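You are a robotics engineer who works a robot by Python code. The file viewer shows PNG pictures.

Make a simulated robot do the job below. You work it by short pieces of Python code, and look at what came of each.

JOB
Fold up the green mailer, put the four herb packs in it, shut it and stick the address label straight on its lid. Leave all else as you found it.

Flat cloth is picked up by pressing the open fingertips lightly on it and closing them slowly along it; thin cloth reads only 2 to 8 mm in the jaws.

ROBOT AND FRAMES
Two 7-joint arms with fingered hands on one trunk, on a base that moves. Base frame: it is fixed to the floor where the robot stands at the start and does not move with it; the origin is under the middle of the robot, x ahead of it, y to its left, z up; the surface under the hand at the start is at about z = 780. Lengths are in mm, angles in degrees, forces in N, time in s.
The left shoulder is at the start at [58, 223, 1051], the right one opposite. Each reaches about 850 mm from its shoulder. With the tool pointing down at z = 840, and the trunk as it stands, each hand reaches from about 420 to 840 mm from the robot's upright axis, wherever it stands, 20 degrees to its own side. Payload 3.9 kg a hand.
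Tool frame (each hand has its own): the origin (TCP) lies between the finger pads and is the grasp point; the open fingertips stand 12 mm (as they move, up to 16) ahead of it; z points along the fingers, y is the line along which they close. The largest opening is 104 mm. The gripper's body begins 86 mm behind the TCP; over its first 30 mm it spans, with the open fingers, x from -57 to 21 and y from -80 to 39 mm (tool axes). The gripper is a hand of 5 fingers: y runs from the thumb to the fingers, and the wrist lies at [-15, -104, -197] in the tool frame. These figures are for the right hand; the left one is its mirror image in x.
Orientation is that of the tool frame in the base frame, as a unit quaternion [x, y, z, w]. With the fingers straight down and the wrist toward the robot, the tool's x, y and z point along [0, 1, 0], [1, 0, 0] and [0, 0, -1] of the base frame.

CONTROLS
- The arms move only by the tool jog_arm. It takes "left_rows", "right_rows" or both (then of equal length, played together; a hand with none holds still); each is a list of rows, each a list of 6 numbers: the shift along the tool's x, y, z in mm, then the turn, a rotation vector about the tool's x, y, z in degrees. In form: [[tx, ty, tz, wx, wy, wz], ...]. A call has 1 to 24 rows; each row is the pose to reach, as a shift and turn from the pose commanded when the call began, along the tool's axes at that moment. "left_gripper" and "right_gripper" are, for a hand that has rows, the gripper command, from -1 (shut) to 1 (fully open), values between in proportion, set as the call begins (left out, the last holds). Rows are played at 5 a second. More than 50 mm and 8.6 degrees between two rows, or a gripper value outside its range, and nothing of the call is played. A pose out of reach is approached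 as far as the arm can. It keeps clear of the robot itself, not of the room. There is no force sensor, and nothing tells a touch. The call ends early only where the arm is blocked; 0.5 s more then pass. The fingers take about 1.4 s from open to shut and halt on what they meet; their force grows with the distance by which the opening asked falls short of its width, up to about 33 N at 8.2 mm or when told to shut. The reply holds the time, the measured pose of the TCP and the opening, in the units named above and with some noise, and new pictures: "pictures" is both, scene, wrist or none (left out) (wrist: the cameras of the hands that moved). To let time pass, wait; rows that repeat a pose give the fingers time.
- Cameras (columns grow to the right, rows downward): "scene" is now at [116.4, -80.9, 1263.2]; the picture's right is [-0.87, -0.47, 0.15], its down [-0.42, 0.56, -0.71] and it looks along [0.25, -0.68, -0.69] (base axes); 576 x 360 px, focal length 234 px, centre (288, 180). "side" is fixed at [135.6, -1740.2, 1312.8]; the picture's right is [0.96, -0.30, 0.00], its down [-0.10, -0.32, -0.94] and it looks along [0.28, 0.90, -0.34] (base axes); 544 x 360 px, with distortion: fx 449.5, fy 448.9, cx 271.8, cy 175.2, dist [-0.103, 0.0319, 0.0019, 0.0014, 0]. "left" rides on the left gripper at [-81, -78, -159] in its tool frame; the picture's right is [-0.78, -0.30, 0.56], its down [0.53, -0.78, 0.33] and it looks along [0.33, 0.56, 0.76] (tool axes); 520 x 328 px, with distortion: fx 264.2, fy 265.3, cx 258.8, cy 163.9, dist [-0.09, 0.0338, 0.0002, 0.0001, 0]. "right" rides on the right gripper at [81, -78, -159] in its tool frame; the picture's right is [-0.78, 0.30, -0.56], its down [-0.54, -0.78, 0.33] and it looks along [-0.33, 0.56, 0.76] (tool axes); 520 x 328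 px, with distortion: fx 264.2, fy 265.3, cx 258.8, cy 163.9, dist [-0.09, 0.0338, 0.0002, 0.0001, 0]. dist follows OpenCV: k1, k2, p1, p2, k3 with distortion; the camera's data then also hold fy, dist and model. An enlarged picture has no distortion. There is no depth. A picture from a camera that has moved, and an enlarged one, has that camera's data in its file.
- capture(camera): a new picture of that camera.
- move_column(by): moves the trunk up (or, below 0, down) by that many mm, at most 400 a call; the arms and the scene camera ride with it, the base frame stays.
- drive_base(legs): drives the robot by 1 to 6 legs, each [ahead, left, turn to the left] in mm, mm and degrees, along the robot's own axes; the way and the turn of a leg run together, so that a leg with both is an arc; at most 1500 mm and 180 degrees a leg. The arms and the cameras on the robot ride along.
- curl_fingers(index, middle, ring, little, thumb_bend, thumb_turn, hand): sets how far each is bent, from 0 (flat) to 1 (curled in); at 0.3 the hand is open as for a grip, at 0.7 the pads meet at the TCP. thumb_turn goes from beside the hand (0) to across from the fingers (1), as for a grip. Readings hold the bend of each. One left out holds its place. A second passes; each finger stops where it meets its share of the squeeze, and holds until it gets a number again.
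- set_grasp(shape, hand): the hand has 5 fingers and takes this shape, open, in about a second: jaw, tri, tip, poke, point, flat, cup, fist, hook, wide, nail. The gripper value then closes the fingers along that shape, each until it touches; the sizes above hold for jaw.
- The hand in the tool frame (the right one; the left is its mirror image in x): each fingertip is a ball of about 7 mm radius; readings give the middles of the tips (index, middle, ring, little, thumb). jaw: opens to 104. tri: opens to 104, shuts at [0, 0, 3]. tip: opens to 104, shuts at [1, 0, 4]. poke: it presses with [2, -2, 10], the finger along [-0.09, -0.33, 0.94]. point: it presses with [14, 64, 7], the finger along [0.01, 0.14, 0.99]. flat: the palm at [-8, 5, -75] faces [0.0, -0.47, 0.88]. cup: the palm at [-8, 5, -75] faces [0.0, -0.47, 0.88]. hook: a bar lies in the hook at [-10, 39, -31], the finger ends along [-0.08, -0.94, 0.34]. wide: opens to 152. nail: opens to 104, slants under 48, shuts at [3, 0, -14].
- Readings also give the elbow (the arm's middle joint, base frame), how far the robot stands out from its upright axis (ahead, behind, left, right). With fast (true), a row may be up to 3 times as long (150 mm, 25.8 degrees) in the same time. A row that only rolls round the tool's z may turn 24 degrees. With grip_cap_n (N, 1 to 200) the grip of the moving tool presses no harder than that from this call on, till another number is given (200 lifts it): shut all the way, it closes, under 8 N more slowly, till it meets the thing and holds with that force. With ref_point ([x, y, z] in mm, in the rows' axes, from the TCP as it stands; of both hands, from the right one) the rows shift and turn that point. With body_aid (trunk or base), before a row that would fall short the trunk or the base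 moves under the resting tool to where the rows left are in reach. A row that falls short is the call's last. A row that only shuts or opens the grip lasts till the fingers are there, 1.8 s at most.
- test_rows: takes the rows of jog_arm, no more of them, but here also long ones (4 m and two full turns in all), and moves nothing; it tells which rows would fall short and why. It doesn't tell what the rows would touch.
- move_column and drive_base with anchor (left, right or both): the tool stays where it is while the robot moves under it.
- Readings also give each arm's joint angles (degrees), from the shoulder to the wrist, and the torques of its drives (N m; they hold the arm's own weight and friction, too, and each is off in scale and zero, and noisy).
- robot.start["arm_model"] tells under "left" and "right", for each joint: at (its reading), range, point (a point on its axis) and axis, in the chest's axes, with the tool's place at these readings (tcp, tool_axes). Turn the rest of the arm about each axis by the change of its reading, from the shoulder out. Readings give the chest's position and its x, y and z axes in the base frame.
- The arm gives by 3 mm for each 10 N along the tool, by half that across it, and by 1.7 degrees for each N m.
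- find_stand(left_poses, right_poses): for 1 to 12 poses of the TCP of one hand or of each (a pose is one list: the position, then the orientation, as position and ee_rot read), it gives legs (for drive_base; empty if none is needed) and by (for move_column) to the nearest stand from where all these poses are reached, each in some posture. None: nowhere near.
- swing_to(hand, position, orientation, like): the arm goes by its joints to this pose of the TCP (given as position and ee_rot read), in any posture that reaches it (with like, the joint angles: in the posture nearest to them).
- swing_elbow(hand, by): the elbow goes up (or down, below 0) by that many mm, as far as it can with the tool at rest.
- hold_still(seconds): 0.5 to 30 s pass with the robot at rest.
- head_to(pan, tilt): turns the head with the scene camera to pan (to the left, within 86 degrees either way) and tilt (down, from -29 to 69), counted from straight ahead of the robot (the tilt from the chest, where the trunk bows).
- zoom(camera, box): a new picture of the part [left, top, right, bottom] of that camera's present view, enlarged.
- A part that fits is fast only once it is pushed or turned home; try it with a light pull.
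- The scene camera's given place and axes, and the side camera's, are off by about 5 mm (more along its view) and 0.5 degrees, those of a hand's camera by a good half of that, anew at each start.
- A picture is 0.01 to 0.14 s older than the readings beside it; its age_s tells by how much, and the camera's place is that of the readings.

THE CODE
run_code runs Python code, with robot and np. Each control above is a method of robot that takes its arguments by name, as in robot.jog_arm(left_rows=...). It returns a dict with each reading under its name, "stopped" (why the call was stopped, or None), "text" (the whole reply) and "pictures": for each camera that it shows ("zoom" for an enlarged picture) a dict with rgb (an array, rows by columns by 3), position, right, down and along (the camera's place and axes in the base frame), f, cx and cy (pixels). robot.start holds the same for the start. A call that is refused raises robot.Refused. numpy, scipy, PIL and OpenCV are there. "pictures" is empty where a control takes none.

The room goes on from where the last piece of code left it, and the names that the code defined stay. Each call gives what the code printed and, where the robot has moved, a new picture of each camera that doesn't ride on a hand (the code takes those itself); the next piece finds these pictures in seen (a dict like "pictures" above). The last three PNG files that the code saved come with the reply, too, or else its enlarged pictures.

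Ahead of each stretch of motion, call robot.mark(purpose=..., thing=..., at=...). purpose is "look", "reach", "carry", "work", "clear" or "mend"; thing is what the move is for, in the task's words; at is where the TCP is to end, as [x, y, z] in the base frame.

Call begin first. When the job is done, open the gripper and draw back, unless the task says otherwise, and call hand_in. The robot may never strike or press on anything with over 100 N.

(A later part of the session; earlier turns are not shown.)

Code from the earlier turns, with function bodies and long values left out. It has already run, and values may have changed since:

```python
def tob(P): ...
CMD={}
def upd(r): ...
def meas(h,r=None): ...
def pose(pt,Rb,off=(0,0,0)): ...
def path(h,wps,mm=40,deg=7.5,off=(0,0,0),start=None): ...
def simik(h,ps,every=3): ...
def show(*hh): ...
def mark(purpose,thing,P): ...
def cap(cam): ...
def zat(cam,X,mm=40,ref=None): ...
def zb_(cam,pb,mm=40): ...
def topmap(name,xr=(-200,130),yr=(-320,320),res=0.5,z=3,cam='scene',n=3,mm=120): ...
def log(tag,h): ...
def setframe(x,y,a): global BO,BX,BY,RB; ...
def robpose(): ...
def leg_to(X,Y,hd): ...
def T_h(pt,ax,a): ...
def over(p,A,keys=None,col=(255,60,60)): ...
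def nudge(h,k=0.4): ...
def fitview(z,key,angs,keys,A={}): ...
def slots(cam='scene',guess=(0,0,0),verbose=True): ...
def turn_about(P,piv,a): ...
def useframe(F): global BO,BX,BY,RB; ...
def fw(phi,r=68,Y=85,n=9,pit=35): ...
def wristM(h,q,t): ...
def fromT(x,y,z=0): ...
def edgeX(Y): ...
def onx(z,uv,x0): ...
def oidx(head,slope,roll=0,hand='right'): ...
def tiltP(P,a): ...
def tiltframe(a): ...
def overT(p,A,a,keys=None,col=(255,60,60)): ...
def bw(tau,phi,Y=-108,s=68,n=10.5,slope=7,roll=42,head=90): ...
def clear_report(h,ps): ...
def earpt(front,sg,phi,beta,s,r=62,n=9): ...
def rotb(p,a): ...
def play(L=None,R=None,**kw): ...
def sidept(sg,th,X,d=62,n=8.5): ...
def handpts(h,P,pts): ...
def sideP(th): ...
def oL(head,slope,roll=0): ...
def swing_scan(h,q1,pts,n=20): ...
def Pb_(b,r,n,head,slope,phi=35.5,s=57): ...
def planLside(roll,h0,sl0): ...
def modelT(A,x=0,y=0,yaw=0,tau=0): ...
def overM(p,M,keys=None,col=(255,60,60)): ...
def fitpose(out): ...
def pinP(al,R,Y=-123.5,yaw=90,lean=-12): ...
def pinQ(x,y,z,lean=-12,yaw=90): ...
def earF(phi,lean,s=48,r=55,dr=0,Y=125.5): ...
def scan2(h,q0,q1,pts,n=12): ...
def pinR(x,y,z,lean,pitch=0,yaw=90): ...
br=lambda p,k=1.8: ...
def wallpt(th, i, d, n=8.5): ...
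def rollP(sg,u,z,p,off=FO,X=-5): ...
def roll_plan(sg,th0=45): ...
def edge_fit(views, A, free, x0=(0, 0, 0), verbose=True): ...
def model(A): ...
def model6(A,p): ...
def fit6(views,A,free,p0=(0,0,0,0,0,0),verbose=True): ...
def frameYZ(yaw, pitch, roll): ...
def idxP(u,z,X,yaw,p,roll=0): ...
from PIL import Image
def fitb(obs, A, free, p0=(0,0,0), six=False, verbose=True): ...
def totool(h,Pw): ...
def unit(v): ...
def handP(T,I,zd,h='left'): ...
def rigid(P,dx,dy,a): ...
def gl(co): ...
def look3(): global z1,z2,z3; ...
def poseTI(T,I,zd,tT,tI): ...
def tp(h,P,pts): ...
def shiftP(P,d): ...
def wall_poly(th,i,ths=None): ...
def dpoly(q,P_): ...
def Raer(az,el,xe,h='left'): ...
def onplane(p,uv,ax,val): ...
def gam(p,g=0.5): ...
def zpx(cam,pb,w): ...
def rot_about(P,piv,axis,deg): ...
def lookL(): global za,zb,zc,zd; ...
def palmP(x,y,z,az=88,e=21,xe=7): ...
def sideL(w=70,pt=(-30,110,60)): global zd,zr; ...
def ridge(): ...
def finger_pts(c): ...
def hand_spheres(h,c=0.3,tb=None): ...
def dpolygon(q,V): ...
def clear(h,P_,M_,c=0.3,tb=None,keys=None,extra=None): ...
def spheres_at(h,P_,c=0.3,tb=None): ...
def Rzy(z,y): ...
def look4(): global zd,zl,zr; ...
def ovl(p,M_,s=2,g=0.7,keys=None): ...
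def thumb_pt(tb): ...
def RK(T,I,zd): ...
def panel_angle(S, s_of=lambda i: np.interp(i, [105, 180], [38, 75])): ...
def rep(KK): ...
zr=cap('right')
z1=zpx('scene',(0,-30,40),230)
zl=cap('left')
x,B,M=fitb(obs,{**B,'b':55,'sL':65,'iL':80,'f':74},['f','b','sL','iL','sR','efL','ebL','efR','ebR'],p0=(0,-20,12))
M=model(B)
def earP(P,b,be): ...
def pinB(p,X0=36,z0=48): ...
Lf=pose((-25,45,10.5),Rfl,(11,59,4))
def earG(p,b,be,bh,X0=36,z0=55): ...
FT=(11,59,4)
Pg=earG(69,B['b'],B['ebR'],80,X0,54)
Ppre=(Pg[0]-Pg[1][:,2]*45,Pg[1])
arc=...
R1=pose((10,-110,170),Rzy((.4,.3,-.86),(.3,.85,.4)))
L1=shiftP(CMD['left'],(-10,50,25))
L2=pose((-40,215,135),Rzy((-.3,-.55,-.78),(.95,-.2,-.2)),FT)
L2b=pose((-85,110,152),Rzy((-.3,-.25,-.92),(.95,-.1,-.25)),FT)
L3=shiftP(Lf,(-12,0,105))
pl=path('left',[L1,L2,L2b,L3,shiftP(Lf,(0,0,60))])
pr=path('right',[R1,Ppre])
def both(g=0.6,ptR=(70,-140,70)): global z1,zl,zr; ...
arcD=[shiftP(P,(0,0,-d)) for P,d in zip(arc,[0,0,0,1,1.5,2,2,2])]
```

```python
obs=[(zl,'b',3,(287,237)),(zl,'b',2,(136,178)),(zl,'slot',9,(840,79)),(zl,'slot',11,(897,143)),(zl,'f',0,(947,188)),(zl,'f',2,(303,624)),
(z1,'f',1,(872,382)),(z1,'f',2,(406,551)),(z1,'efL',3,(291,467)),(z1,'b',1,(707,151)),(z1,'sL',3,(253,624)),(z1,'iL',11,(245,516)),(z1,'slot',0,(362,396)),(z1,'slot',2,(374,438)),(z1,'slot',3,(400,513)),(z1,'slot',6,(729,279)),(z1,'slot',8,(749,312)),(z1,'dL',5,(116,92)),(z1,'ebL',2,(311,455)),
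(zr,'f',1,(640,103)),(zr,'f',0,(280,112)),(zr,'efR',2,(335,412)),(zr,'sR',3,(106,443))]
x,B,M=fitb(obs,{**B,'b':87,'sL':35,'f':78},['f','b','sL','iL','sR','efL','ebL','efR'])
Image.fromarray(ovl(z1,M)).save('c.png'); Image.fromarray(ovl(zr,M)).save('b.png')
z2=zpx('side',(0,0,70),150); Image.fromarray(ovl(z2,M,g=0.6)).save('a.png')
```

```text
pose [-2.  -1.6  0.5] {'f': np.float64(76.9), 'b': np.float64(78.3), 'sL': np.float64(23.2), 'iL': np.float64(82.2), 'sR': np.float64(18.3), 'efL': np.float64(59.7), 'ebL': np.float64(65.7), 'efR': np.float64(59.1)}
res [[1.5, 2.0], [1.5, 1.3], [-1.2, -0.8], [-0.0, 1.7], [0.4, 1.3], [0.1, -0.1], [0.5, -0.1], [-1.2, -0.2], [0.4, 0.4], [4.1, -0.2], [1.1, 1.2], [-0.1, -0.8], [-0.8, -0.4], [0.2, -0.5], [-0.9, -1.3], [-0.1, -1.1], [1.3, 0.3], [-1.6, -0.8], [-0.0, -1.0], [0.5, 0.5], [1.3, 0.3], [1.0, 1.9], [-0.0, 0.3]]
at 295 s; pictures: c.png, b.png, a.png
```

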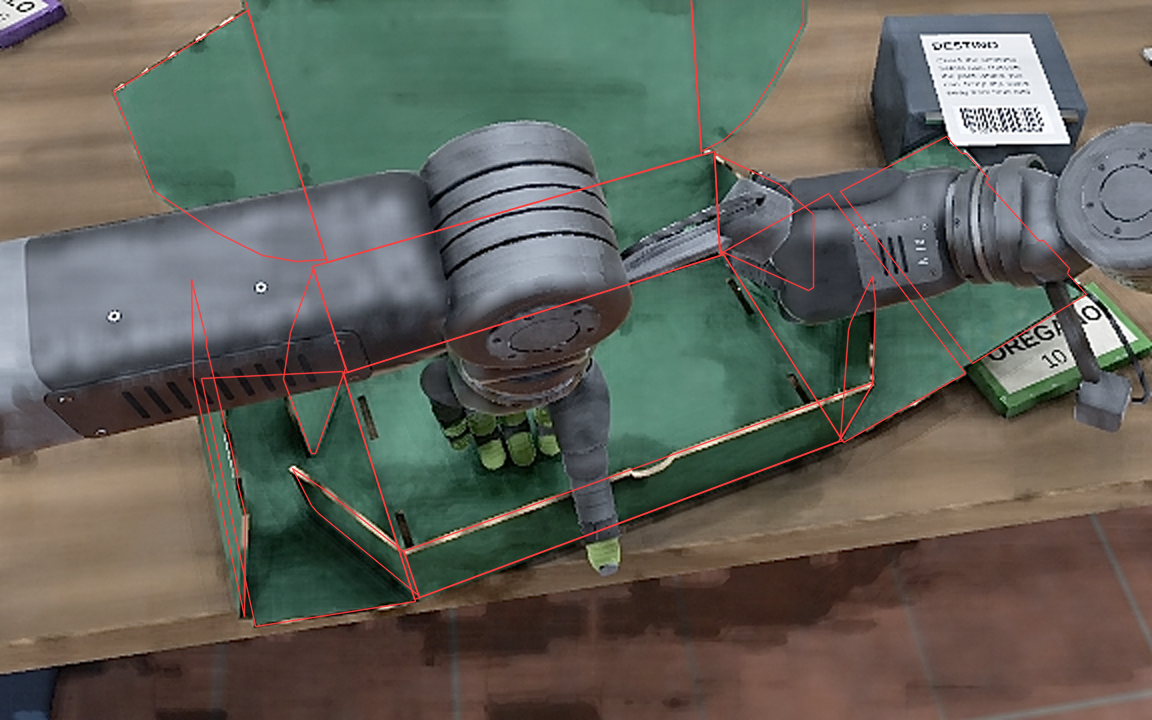

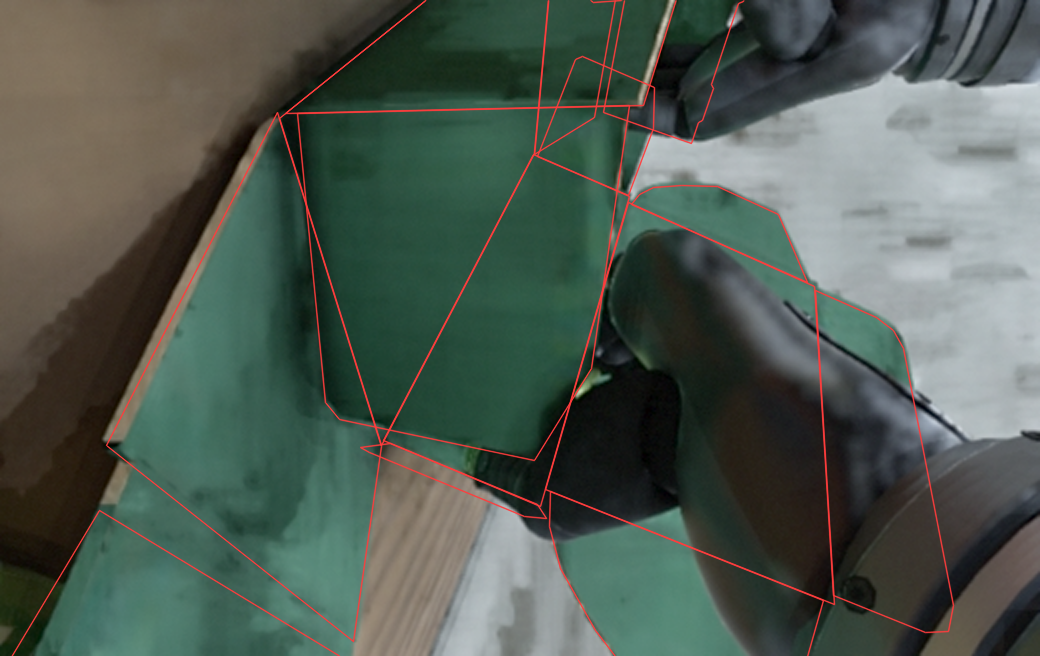

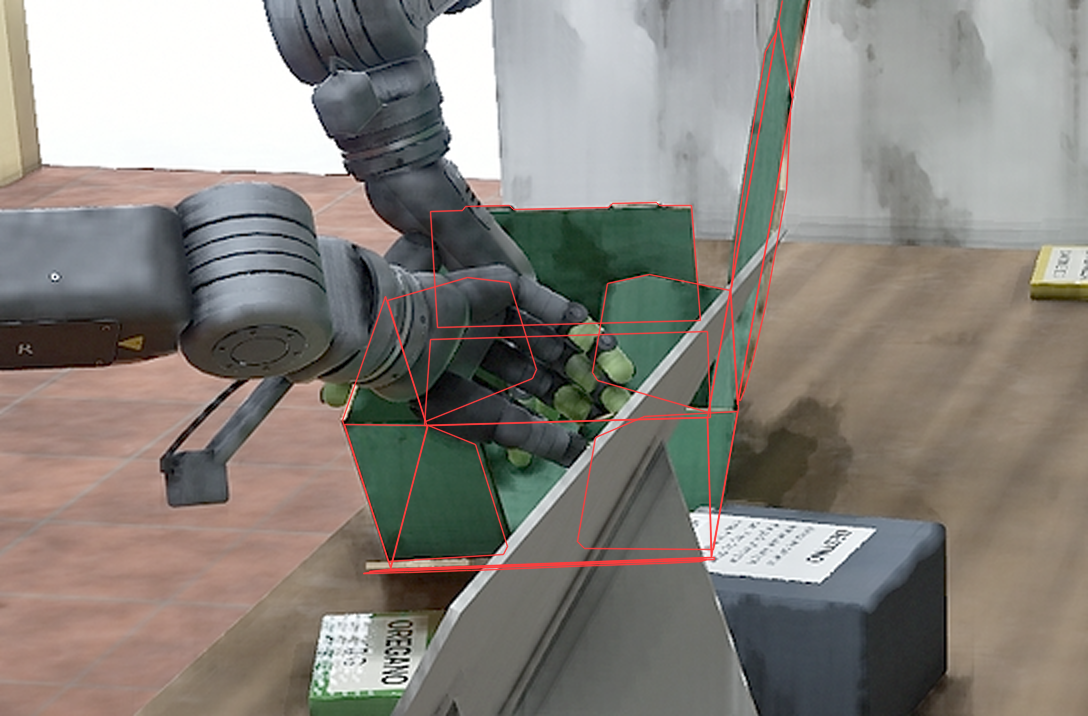

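```python
setframe(x[0],x[1],x[2]); M=model(B)
p_,R_=meas('right'); pt=tob(p_+R_@np.array([0,0,3.5])); print(pt)
def arcpt(pt,da):
    v=np.array([pt[0]-81.5,pt[2]-1.5]); a=np.radians(da); return 81.5+v[0]*np.cos(a)-v[1]*np.sin(a), 1.5+v[0]*np.sin(a)+v[1]*np.cos(a)
def pinQ(X,Y,Z,p,az=94): 
    P=pose((X,Y,Z),Rzy((np.sin(np.radians(p)),0,-np.cos(np.radians(p))),(0,1,0)),(0,0,3.5)); return rot_about(P,(X,Y,Z),(0,0,1),az-90)
rows=[]
for da,p in [(0,52),(3,48),(7,45),(10,44),(12,44)]:
    X,Z=arcpt(pt,da); rows.append(pinQ(X,pt[1]+1,Z-(1 if da>8 else 0),p)); print(round(X,1),round(Z,1),clear('right',rows[-1],model({**B,'b':78+da,'ebR':85}),0.69,keys=['efR','f']))
mark('work','front and back walls of the mailer',rows[-1])
r=play(R=rows,L=[CMD['left']],grip_cap_n=30)
upd(robot.curl_fingers(thumb_bend=0.55,hand='left'))
show(); both()
z2=zpx('side',(0,0,70),150); Image.fromarray(gam(z2,0.6)).resize((1088,720),Image.LANCZOS).save('b.png')
Image.fromarray(ovl(zl,model({**B,'f':90,'b':90,'ebR':86}),keys=['f','base','efR','ebR','b'])).save('a.png')
```

```text
[  28.47490197 -128.7969461    57.2803425 ]
28.5 57.3 {'efR': (7, 28), 'Z': (45, 5)}
25.6 54.4 {'efR': (9, 27), 'Z': (42, 5)}
22.1 50.4 {'efR': (7, 27), 'Z': (38, 5)}
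19.6 47.2 {'efR': (3, 27), 'Z': (34, 5)}
18.0 45.0 {'efR': (1, 27), 'Z': (32, 5)}
left tcp [-75.9  37.6  35.7] meas-cmd [-0.   1.3  5.4] rot [ 0.  -1.4 -0. ] gap 76.7 q [ 76.  19. -87.  98.  57. -92.  96.] elbow [-87. 355. 263.]
   tips [[-22.5, 30.9, 13.1], [-21.8, 47.4, 11.1], [-20.3, 64.6, 14.8], [-15.0, 80.0, 33.7], [-107.9, 33.6, 45.3]] bend [0.32, 0.3, 0.3, 0.3, 0.53, 0.97]
right tcp [  17.  -126.9   52.4] meas-cmd [1.4 1.1 5.8] rot [-0.2 -1.   0.5] gap 0.0 q [  62.   42.  -70.   83.  108.  -43. -111.] elbow [-394. -322.  231.]
   tips [[15.7, -125.5, 45.4], [27.6, -124.3, 59.8], [35.7, -123.0, 73.3], [38.3, -122.2, 92.0], [19.0, -135.3, 50.4]] bend [0.7, 0.71, 0.72, 0.72, 0.68, 1.0]
at 298 s; pictures: scene, side, c.png, b.png, a.png
```

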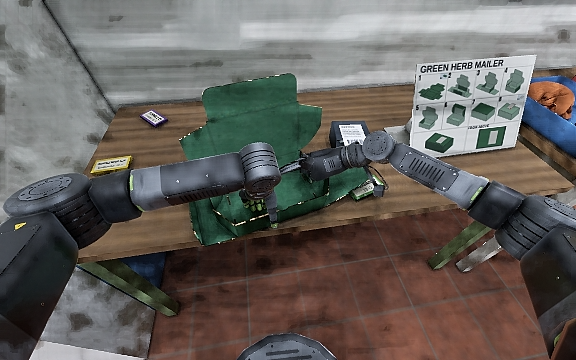

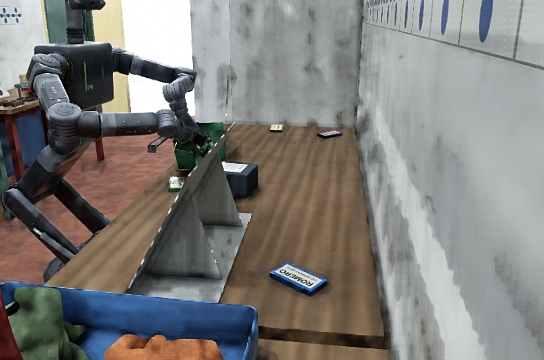

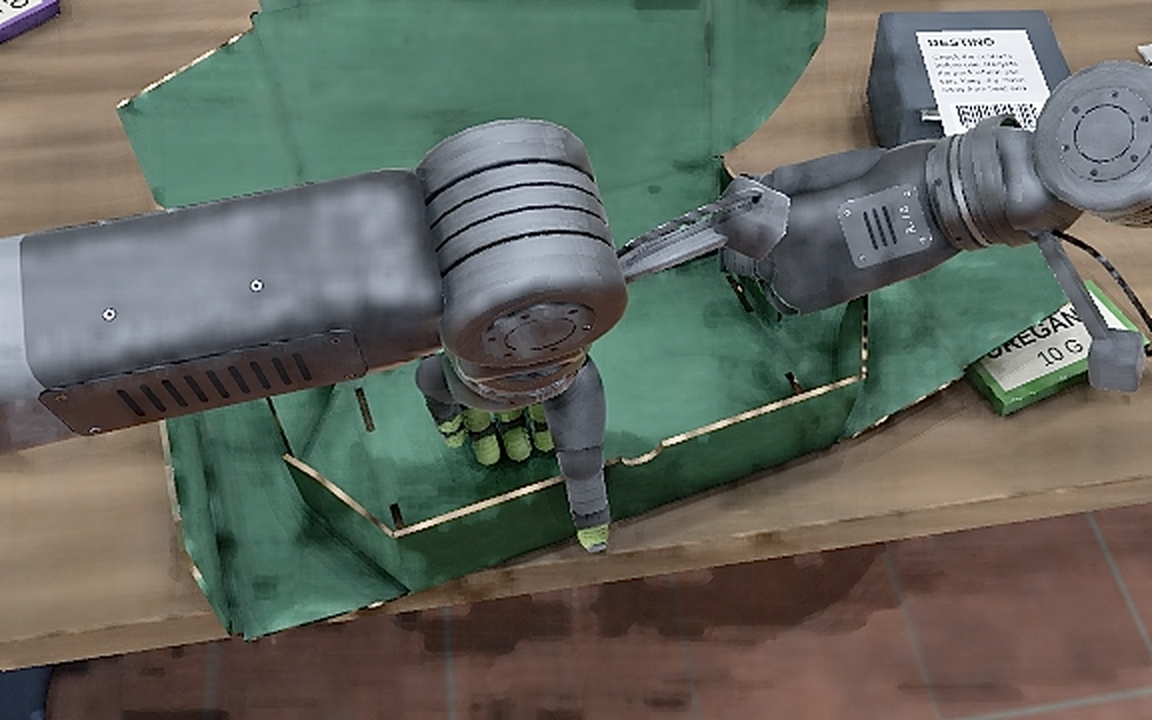

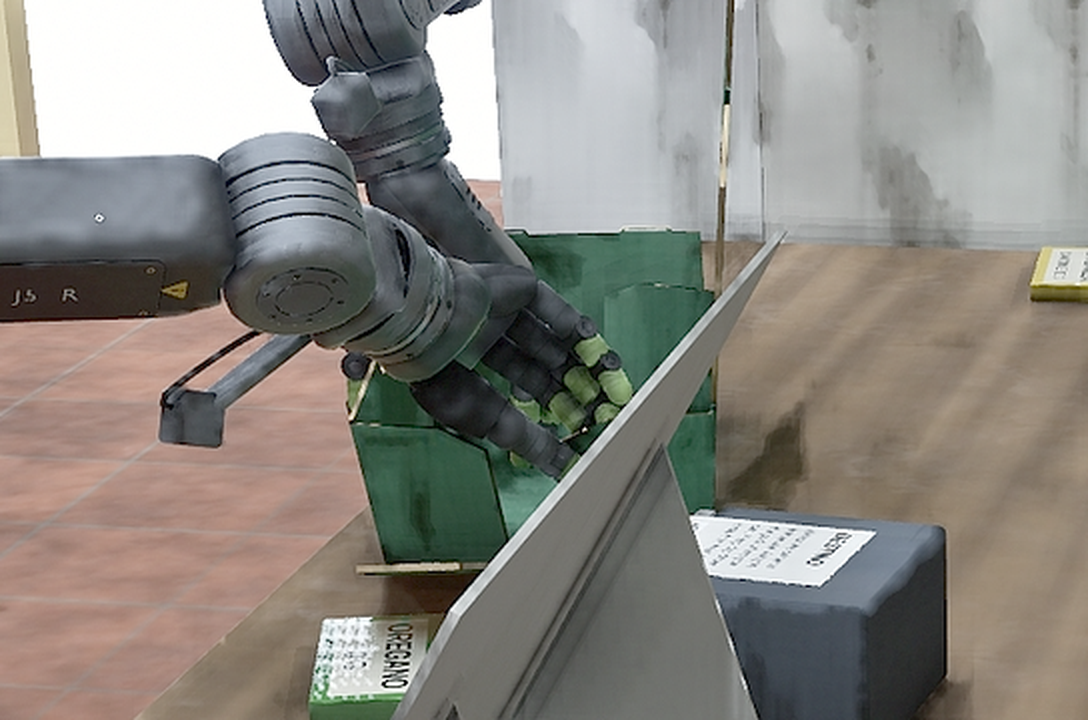

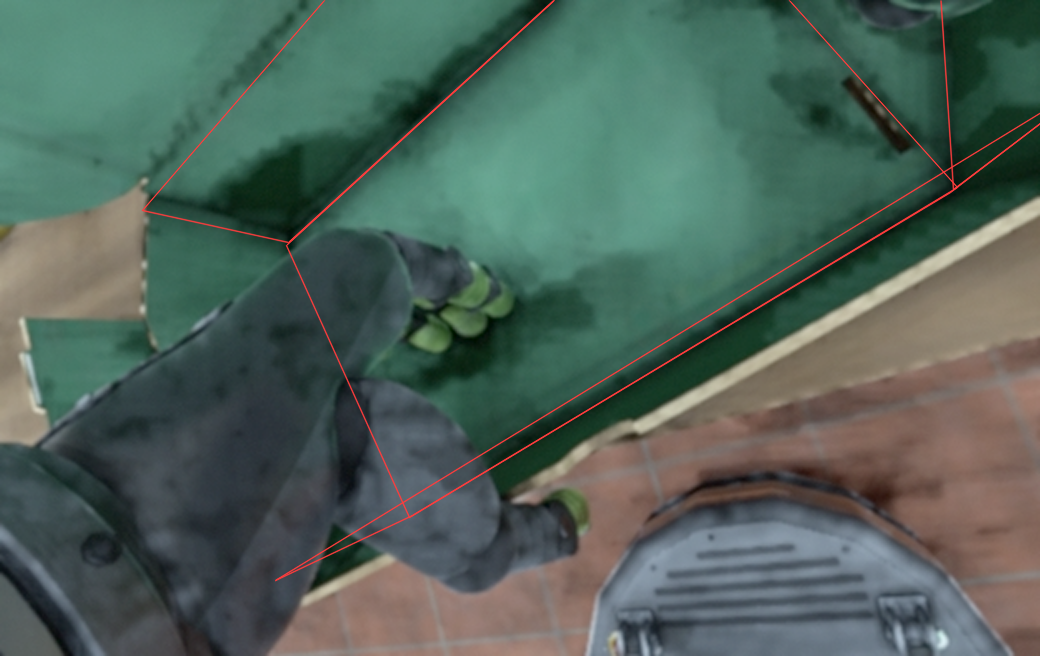

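```python
Image.fromarray(ovl(zr,model({**B,'f':81,'b':87,'ebR':86,'sR':12}),keys=['f','efR','ebR','sR'],g=0.45)).save('a.png')
z=zpx('right',(-30,-152,75),170); Image.fromarray(gam(z,0.4)).resize((1040,656),Image.LANCZOS).save('b.png')
z=zpx('side',(-40,-140,60),50); Image.fromarray(gam(z,0.5)).resize((1088,720),Image.LANCZOS).save('c.png')
```

```text
at 298 s; pictures: a.png, b.png, c.png
```

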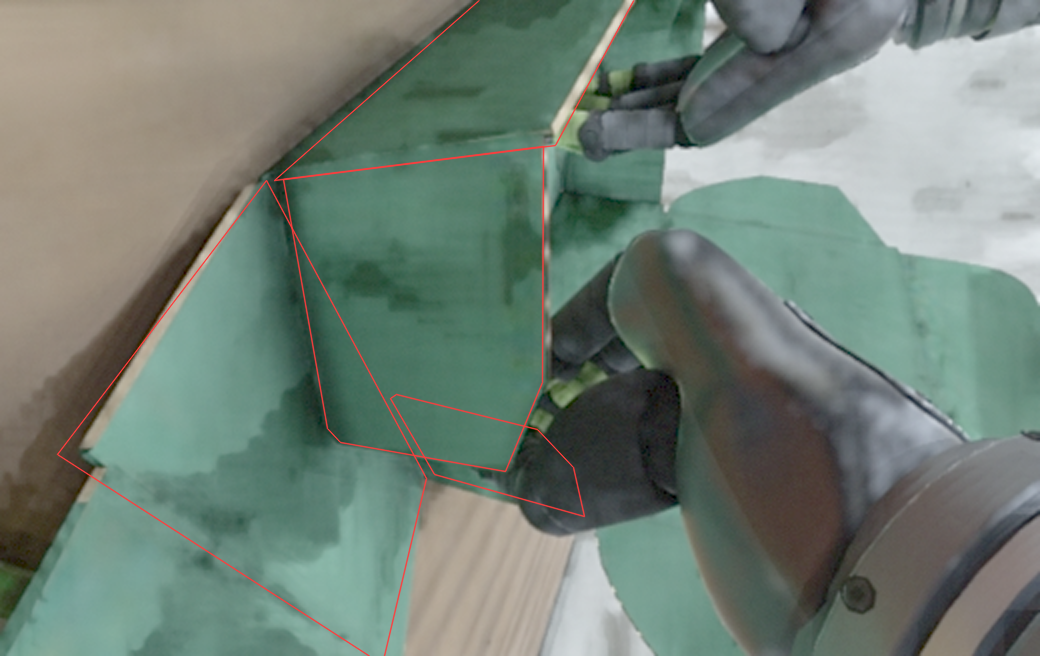

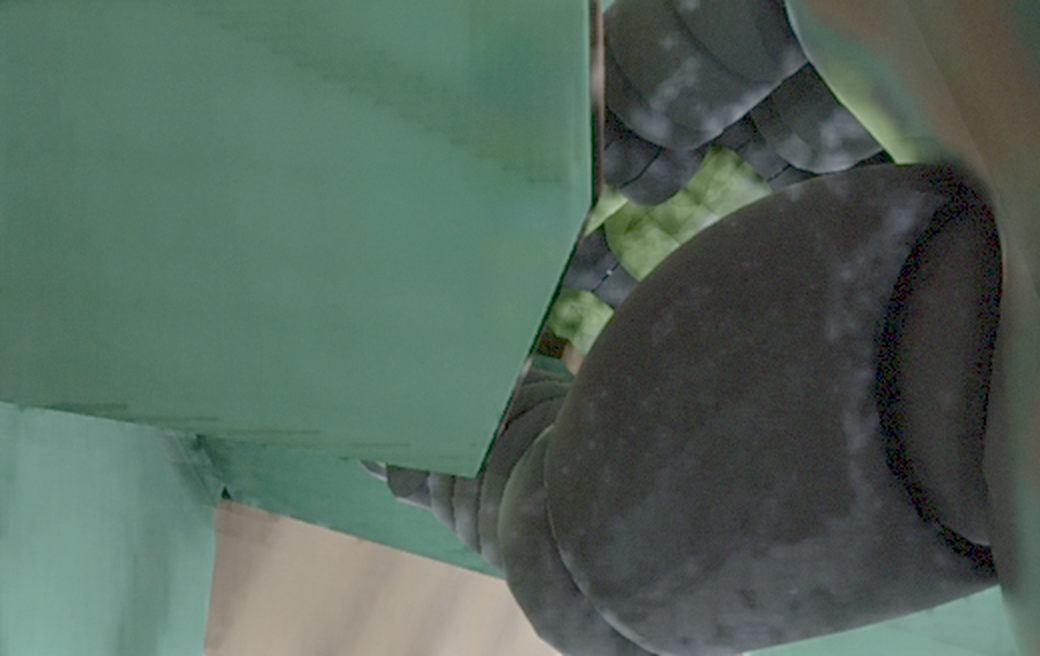

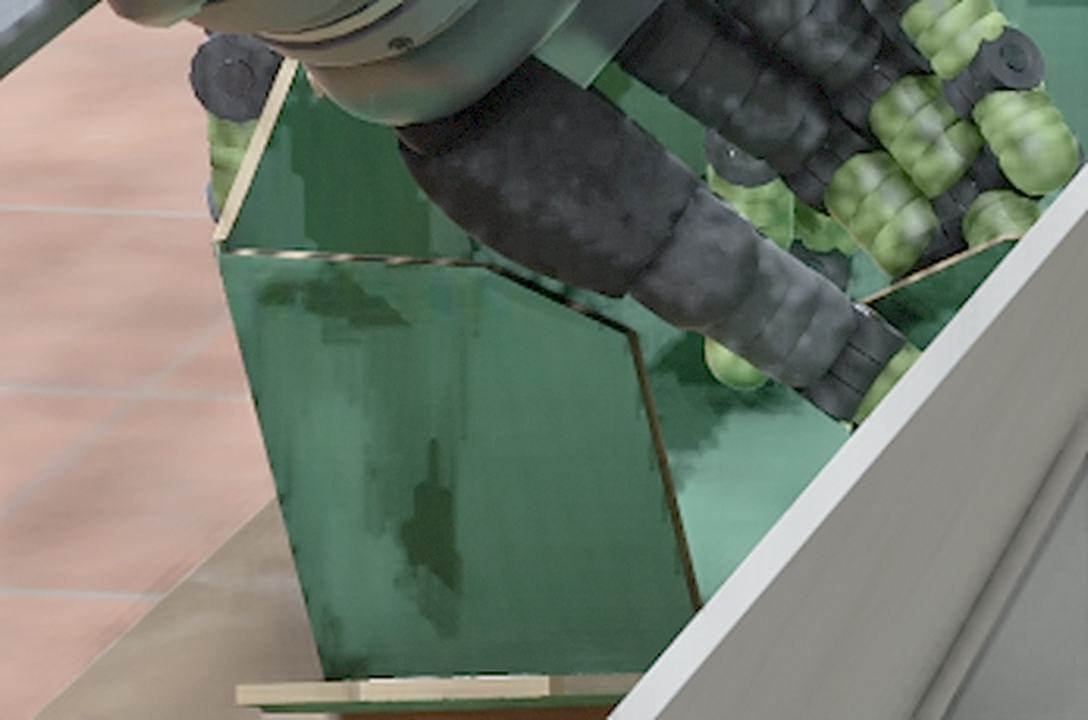

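```python
mark('work','front wall of the mailer',CMD['left'])
upd(robot.curl_fingers(thumb_bend=0.72,hand='left'))
show(); both()
z2=zpx('side',(0,0,70),150); Image.fromarray(gam(z2,0.6)).resize((1088,720),Image.LANCZOS).save('a.png')
Image.fromarray(ovl(zr,model({**B,'f':90,'b':90,'ebR':86,'sR':5}),keys=['f','efR','ebR','sR'],g=0.45)).save('b.png')
```

```text
left tcp [-75.1  36.7  35. ] meas-cmd [0.8 0.4 4.7] rot [ 0.1 -1.3 -0. ] gap 66.9 q [ 76.  19. -87.  98.  57. -92.  96.] elbow [-85. 355. 262.]
   tips [[-21.8, 30.1, 12.3], [-19.9, 46.9, 10.2], [-19.5, 63.7, 14.1], [-14.3, 79.2, 32.9], [-98.4, 33.6, 40.3]] bend [0.32, 0.3, 0.3, 0.3, 0.6, 0.98]
right tcp [  17.6 -126.3   50.8] meas-cmd [2.  1.6 4.2] rot [-0.1 -0.8  0.5] gap 0.0 q [  62.   42.  -70.   83.  108.  -43. -111.] elbow [-394. -322.  231.]
   tips [[16.3, -125.0, 43.8], [26.1, -123.9, 54.0], [36.4, -122.5, 71.6], [39.1, -121.7, 90.3], [19.7, -135.3, 48.6]] bend [0.7, 0.71, 0.71, 0.72, 0.68, 1.0]
at 299 s; pictures: scene, side, c.png, a.png, b.png
```

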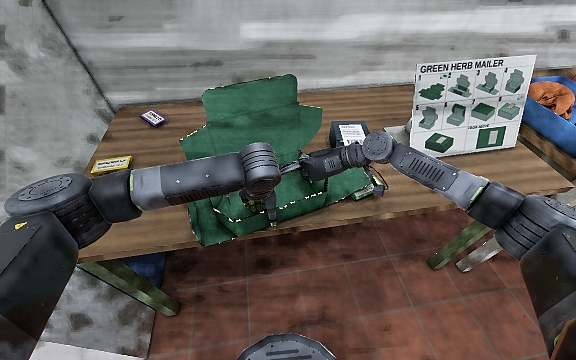

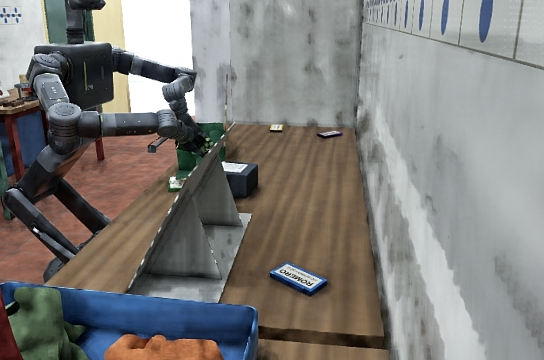

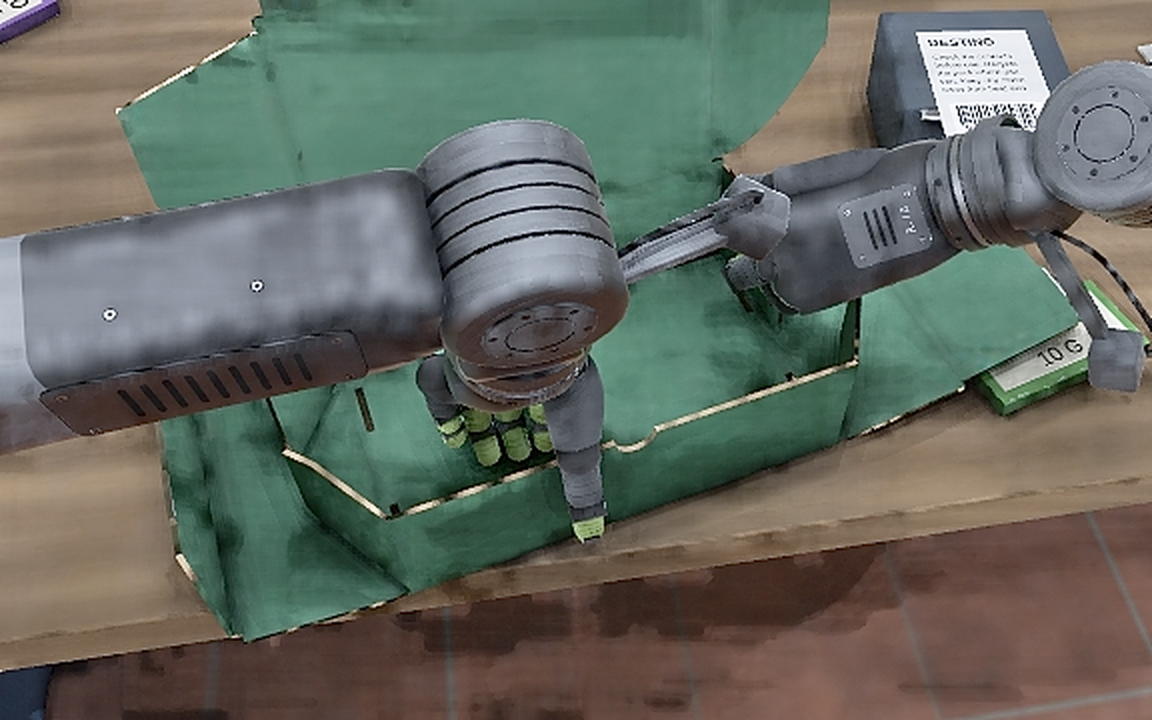

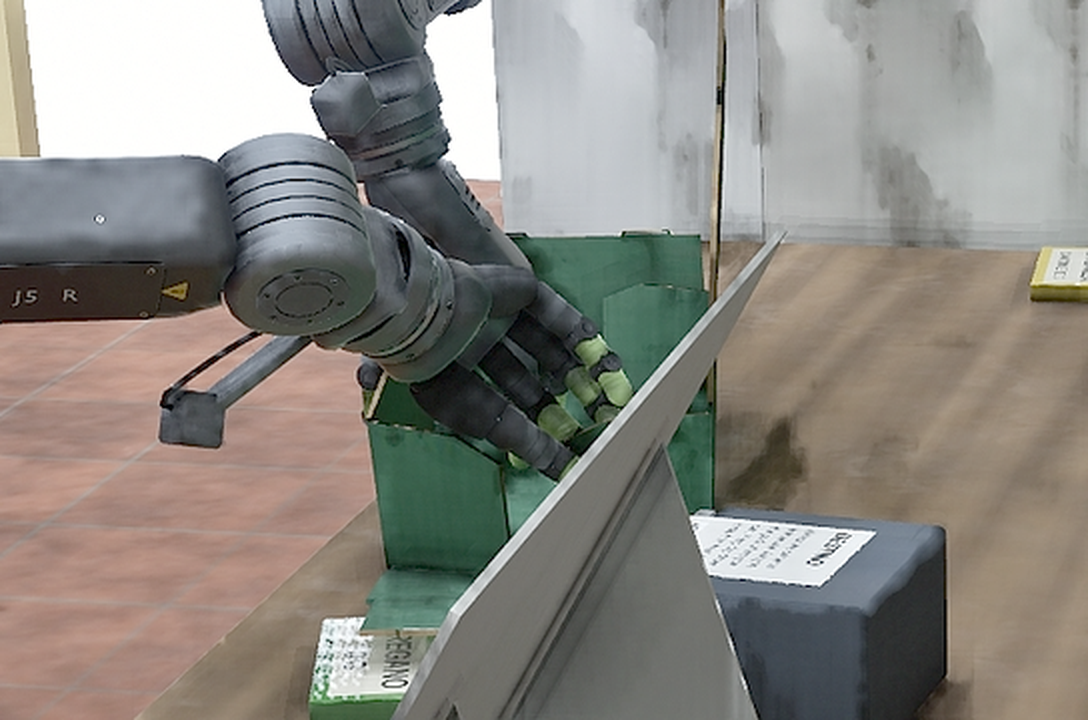

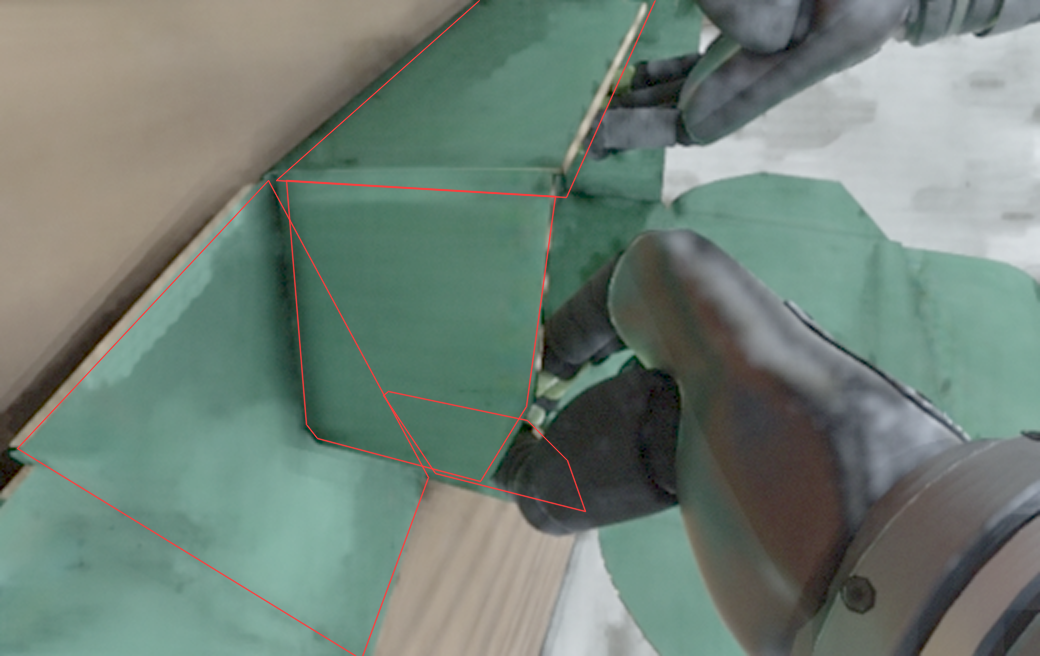

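```python
XQ,YQ,ZQ=18.0,pt[1]+1,45.0
mark('work','right ears of the mailer',pinQ(XQ,YQ,ZQ-1,52))
r=play(R=[pinQ(XQ,YQ,ZQ,48),pinQ(XQ,YQ,ZQ-1,52)])
show()
def lookR():
    global zr,z
    zr=cap('right'); Image.fromarray(ovl(zr,model({**B,'f':87,'b':88,'ebR':86,'sR':5}),keys=['f','efR','sR'],g=0.45)).save('a.png')
    z=zpx('side',(-20,-140,60),70); Image.fromarray(gam(z,0.5)).resize((1088,720),Image.LANCZOS).save('c.png')
lookR()
```

```text
left tcp [-75.1  36.7  35. ] meas-cmd [0.8 0.3 4.7] rot [ 0.1 -1.3 -0. ] gap 66.9 q [ 76.  19. -87.  98.  57. -92.  96.] elbow [-85. 355. 262.]
   tips [[-21.8, 30.0, 12.3], [-19.9, 46.8, 10.2], [-19.5, 63.6, 14.1], [-14.2, 79.1, 32.9], [-97.7, 33.4, 39.5]] bend [0.32, 0.3, 0.3, 0.3, 0.6, 0.98]
right tcp [  16.5 -126.8   50. ] meas-cmd [1.2 1.2 3.8] rot [-0.2  0.2  0.1] gap 0.0 q [  57.   44.  -66.   86.  109.  -37. -118.] elbow [-410. -322.  219.]
   tips [[16.0, -125.3, 42.9], [27.1, -123.3, 57.1], [33.2, -122.8, 71.5], [33.0, -122.6, 91.9], [18.5, -136.4, 49.3]] bend [0.7, 0.71, 0.71, 0.72, 0.68, 1.0]
at 300 s; pictures: scene, side, a.png, c.png
```

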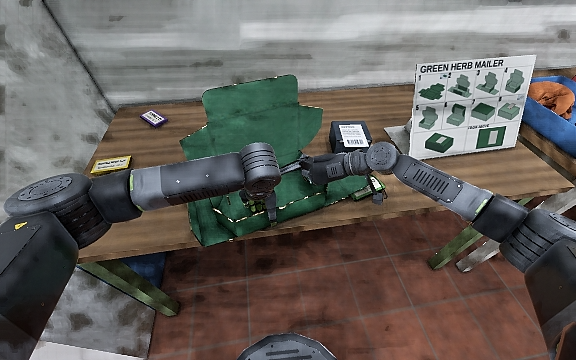

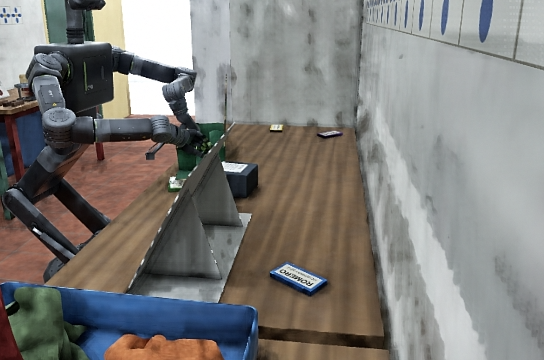

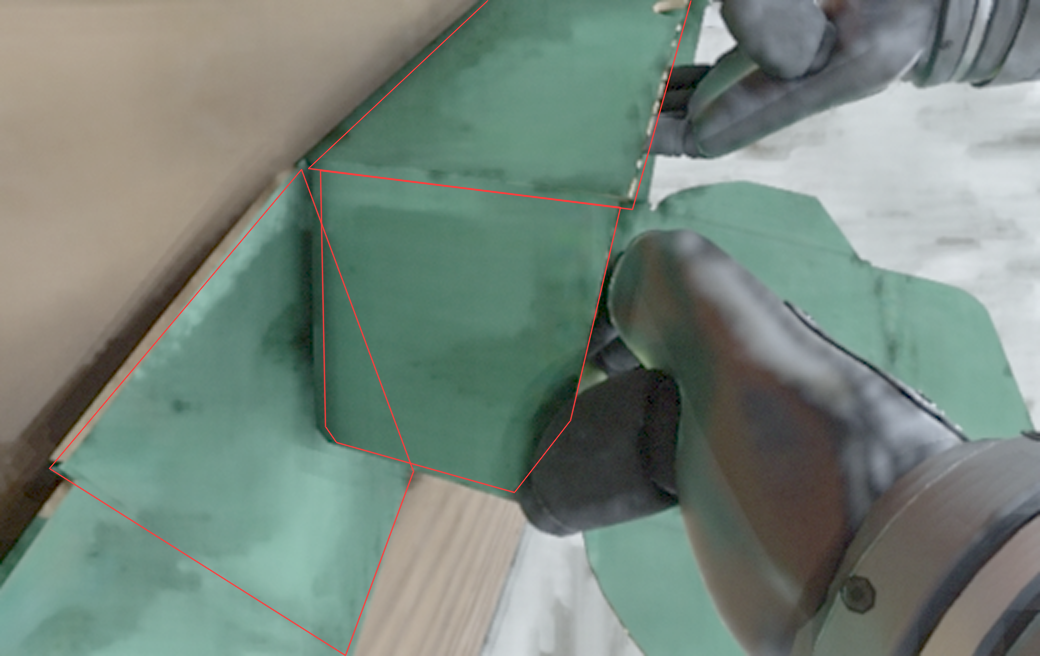

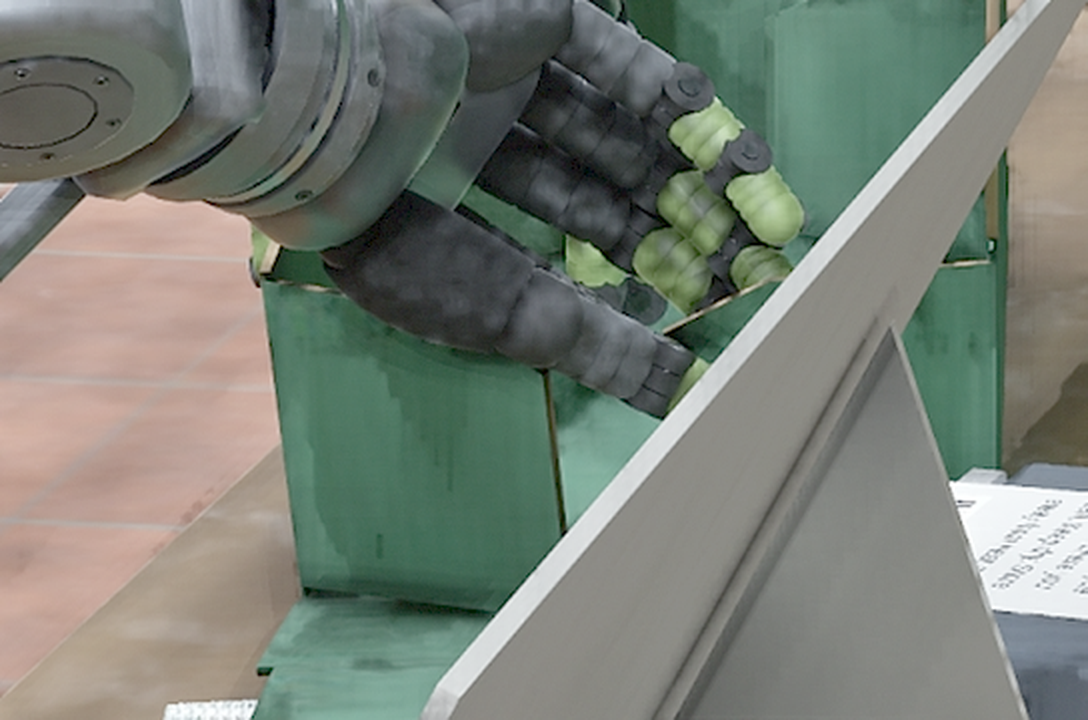

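```python
r=play(R=[pinQ(XQ,YQ,ZQ-2,55),pinQ(XQ,YQ,ZQ-3,57)])
show(); lookR()
z1=zpx('scene',(0,0,40),230); Image.fromarray(gam(z1,0.65)).resize((1152,720),Image.LANCZOS).save('b.png')
```

```text
left tcp [-77.4  37.5  34.5] meas-cmd [-1.5  1.2  4.2] rot [ 0.1 -1.3 -0. ] gap 64.9 q [ 76.  19. -87.  98.  57. -92.  96.] elbow [-79. 359. 266.]
   tips [[-24.1, 30.8, 11.8], [-21.0, 48.0, 10.8], [-21.8, 64.5, 13.6], [-16.5, 79.9, 32.4], [-99.2, 34.2, 37.0]] bend [0.32, 0.29, 0.3, 0.3, 0.67, 0.98]
right tcp [  16.9 -128.2   51.4] meas-cmd [ 1.8 -0.2  7.5] rot [-0.5  1.   0.5] gap 0.0 q [  54.   44.  -63.   86.  111.  -35. -124.] elbow [-420. -321.  210.]
   tips [[16.9, -126.8, 44.3], [24.7, -124.9, 56.2], [32.8, -124.0, 73.1], [30.3, -124.0, 94.4], [19.0, -137.9, 50.9]] bend [0.7, 0.71, 0.71, 0.72, 0.67, 1.0]
at 301 s; pictures: scene, side, a.png, c.png, b.png
```

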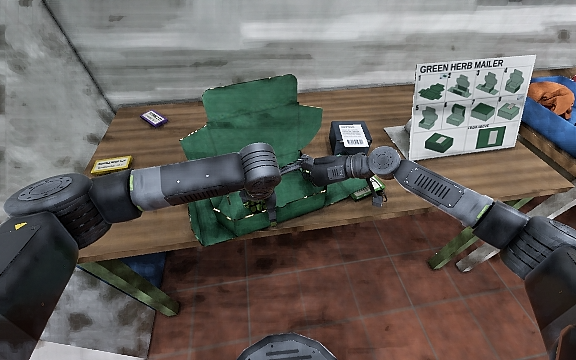

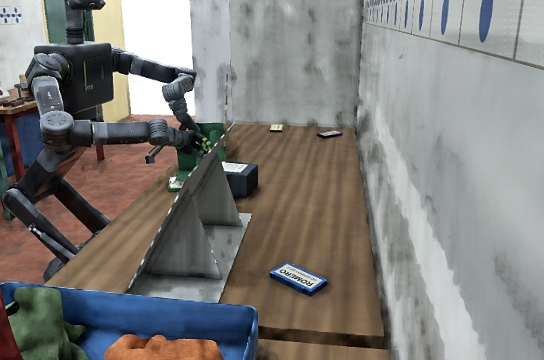

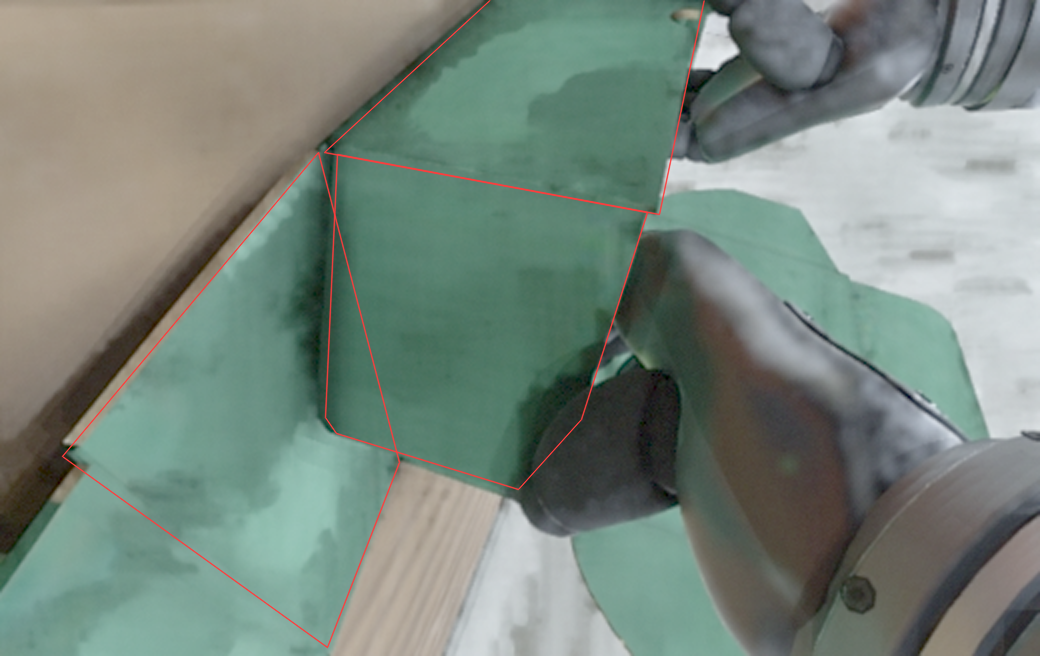

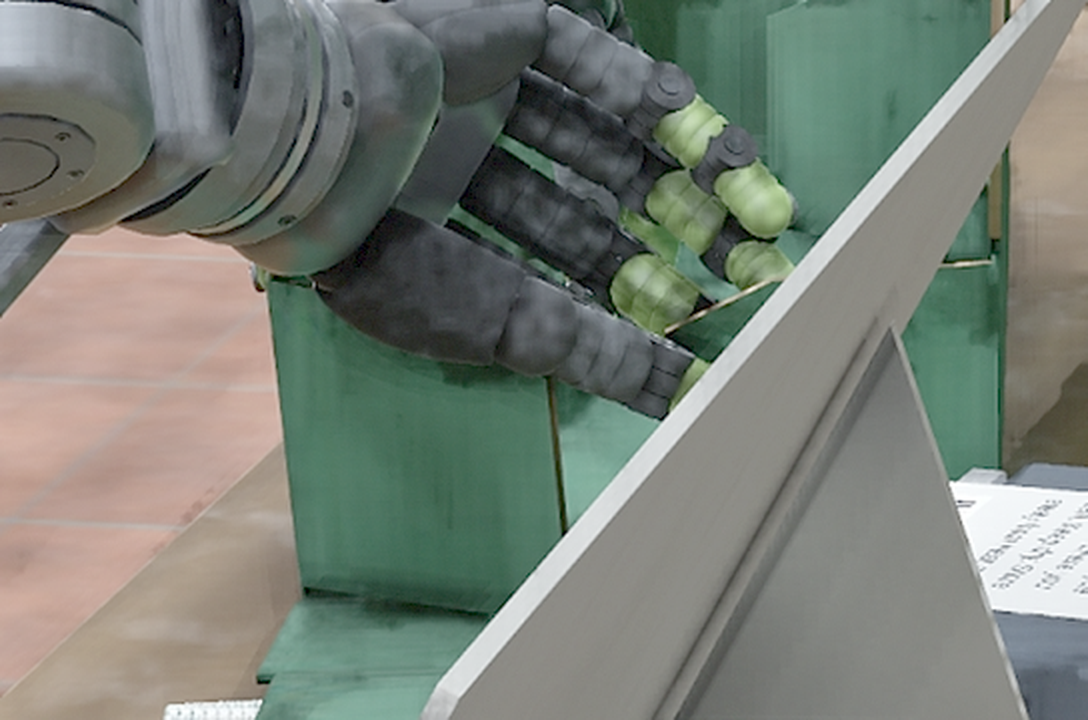

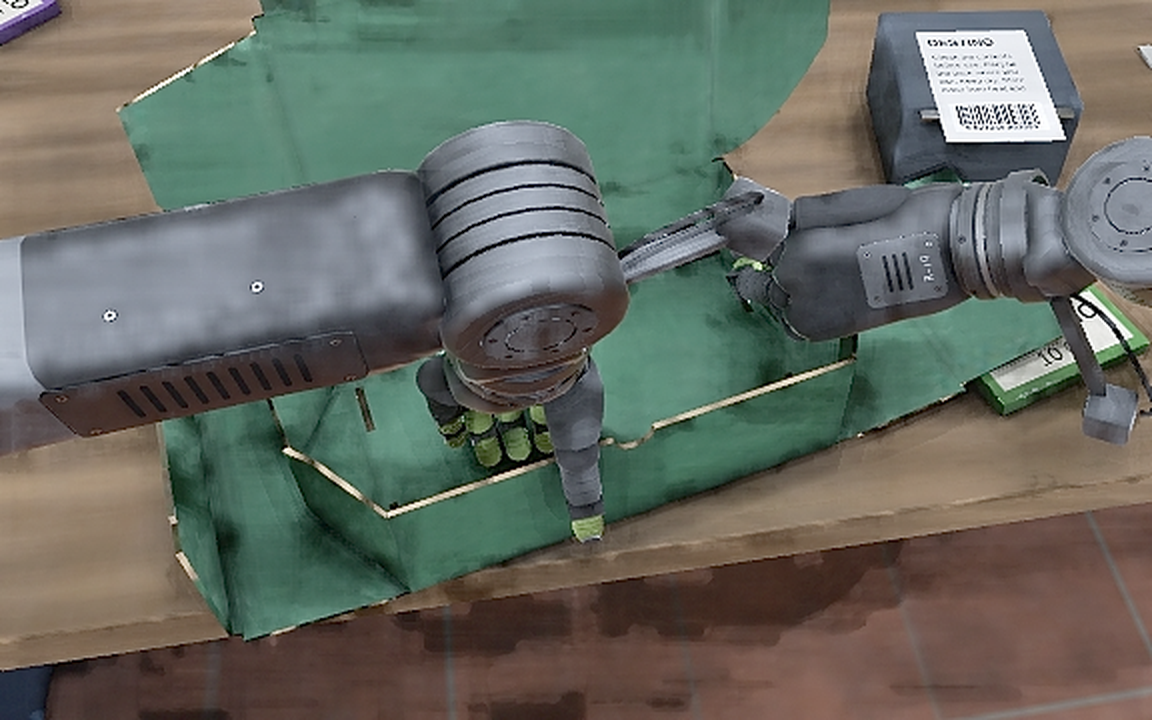

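```python
B.update(f=87,b=88,sL=6,sR=5,ebR=86); M=model(B)
Ra=Raer(-90,0,0)
H1=shiftP(Lf,(0,0,85)); H2=pose((-15,110,128),Raer(-40,-10,0),FT); H3=pose((-7,186,112),Ra,FT)
pl=path('left',[shiftP(Lf,(-6,0,25)),H1,H2,H3])
for P in pl[::2]: print(tob(P[0]).round(),clear('left',P,M,0.3))
simik('left',pl,3)
mark('reach','left ears of the mailer',pose((-7,186,35),Ra,FT))
r=play(L=[shiftP(Lf,(0,0,-5))],lg=1.0)
r=play(L=pl)
show(); both()
Image.fromarray(ovl(zl,M)).save('a.png');Image.fromarray(ovl(z1,M)).save('c.png');Image.fromarray(ovl(zr,M,keys=['f','efR','sR'],g=0.45)).save('b.png')
```

```text
[-82.  36.  61.] {'Z': (29, 5)}
[-76.  36. 121.] {'Z': (89, 5)}
[-73.  70. 128.] {'Z': (99, 11)}
[-69. 104. 135.] {'Z': (110, 11)}
[-66. 138. 142.] {'Z': (121, 5)}
[-52. 169. 135.] {'Z': (117, 11)}
[-39. 199. 127.] {'Z': (112, 11)}
[-25. 230. 120.] {'Z': (108, 11)}
0 [ 78.  18. -85.  99.  60. -94.  97.] 0.0 elbow [-82. 354. 275.] wrist [-105.   52.  283.]
3 [ 84.  22. -81. 104.  65. -97.  90.] 0.0 elbow [-75. 374. 308.] wrist [-102.   74.  346.]
6 [ 84.  35. -81. 116.  63. -89.  71.] 0.0 elbow [-82. 445. 316.] wrist [-109.  145.  352.]
9 [ 83.  49. -79. 123.  65. -75.  46.] 0.0 elbow [-110.  520.  319.] wrist [-97. 219. 349.]
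12 [ 78.  60. -77. 119.  80. -61.   8.] 0.0 elbow [-147.  577.  317.] wrist [-54. 290. 331.]
15 [ 73.  66. -73. 109. 102. -59. -35.] 0.0 elbow [-170.  602.  312.] wrist [ -3. 349. 313.]
left tcp [-17.7 243.2 115.9] meas-cmd [ 0.3 -1.8 -0.1] rot [0.1 0.  0.2] gap 101.0 q [ 75.  66. -75. 109. 102. -58. -35.] elbow [-170.  602.  316.]
   tips [[-23.2, 184.7, 113.0], [-6.9, 184.2, 111.8], [10.0, 184.1, 115.8], [25.5, 186.0, 135.2], [-18.3, 303.2, 114.1]] bend [0.32, 0.3, 0.3, 0.3, 0.33, 0.97]
right tcp [  16.7 -128.3   51.2] meas-cmd [ 1.6 -0.3  7.3] rot [-0.5  1.   0.5] gap 0.0 q [  54.   44.  -63.   86.  111.  -35. -124.] elbow [-422. -321.  210.]
   tips [[16.7, -126.8, 44.1], [26.2, -125.4, 59.2], [30.7, -124.3, 72.9], [30.1, -124.0, 94.2], [18.3, -137.9, 49.2]] bend [0.7, 0.71, 0.71, 0.72, 0.67, 1.0]
at 306 s; pictures: scene, side, a.png, c.png, b.png
```

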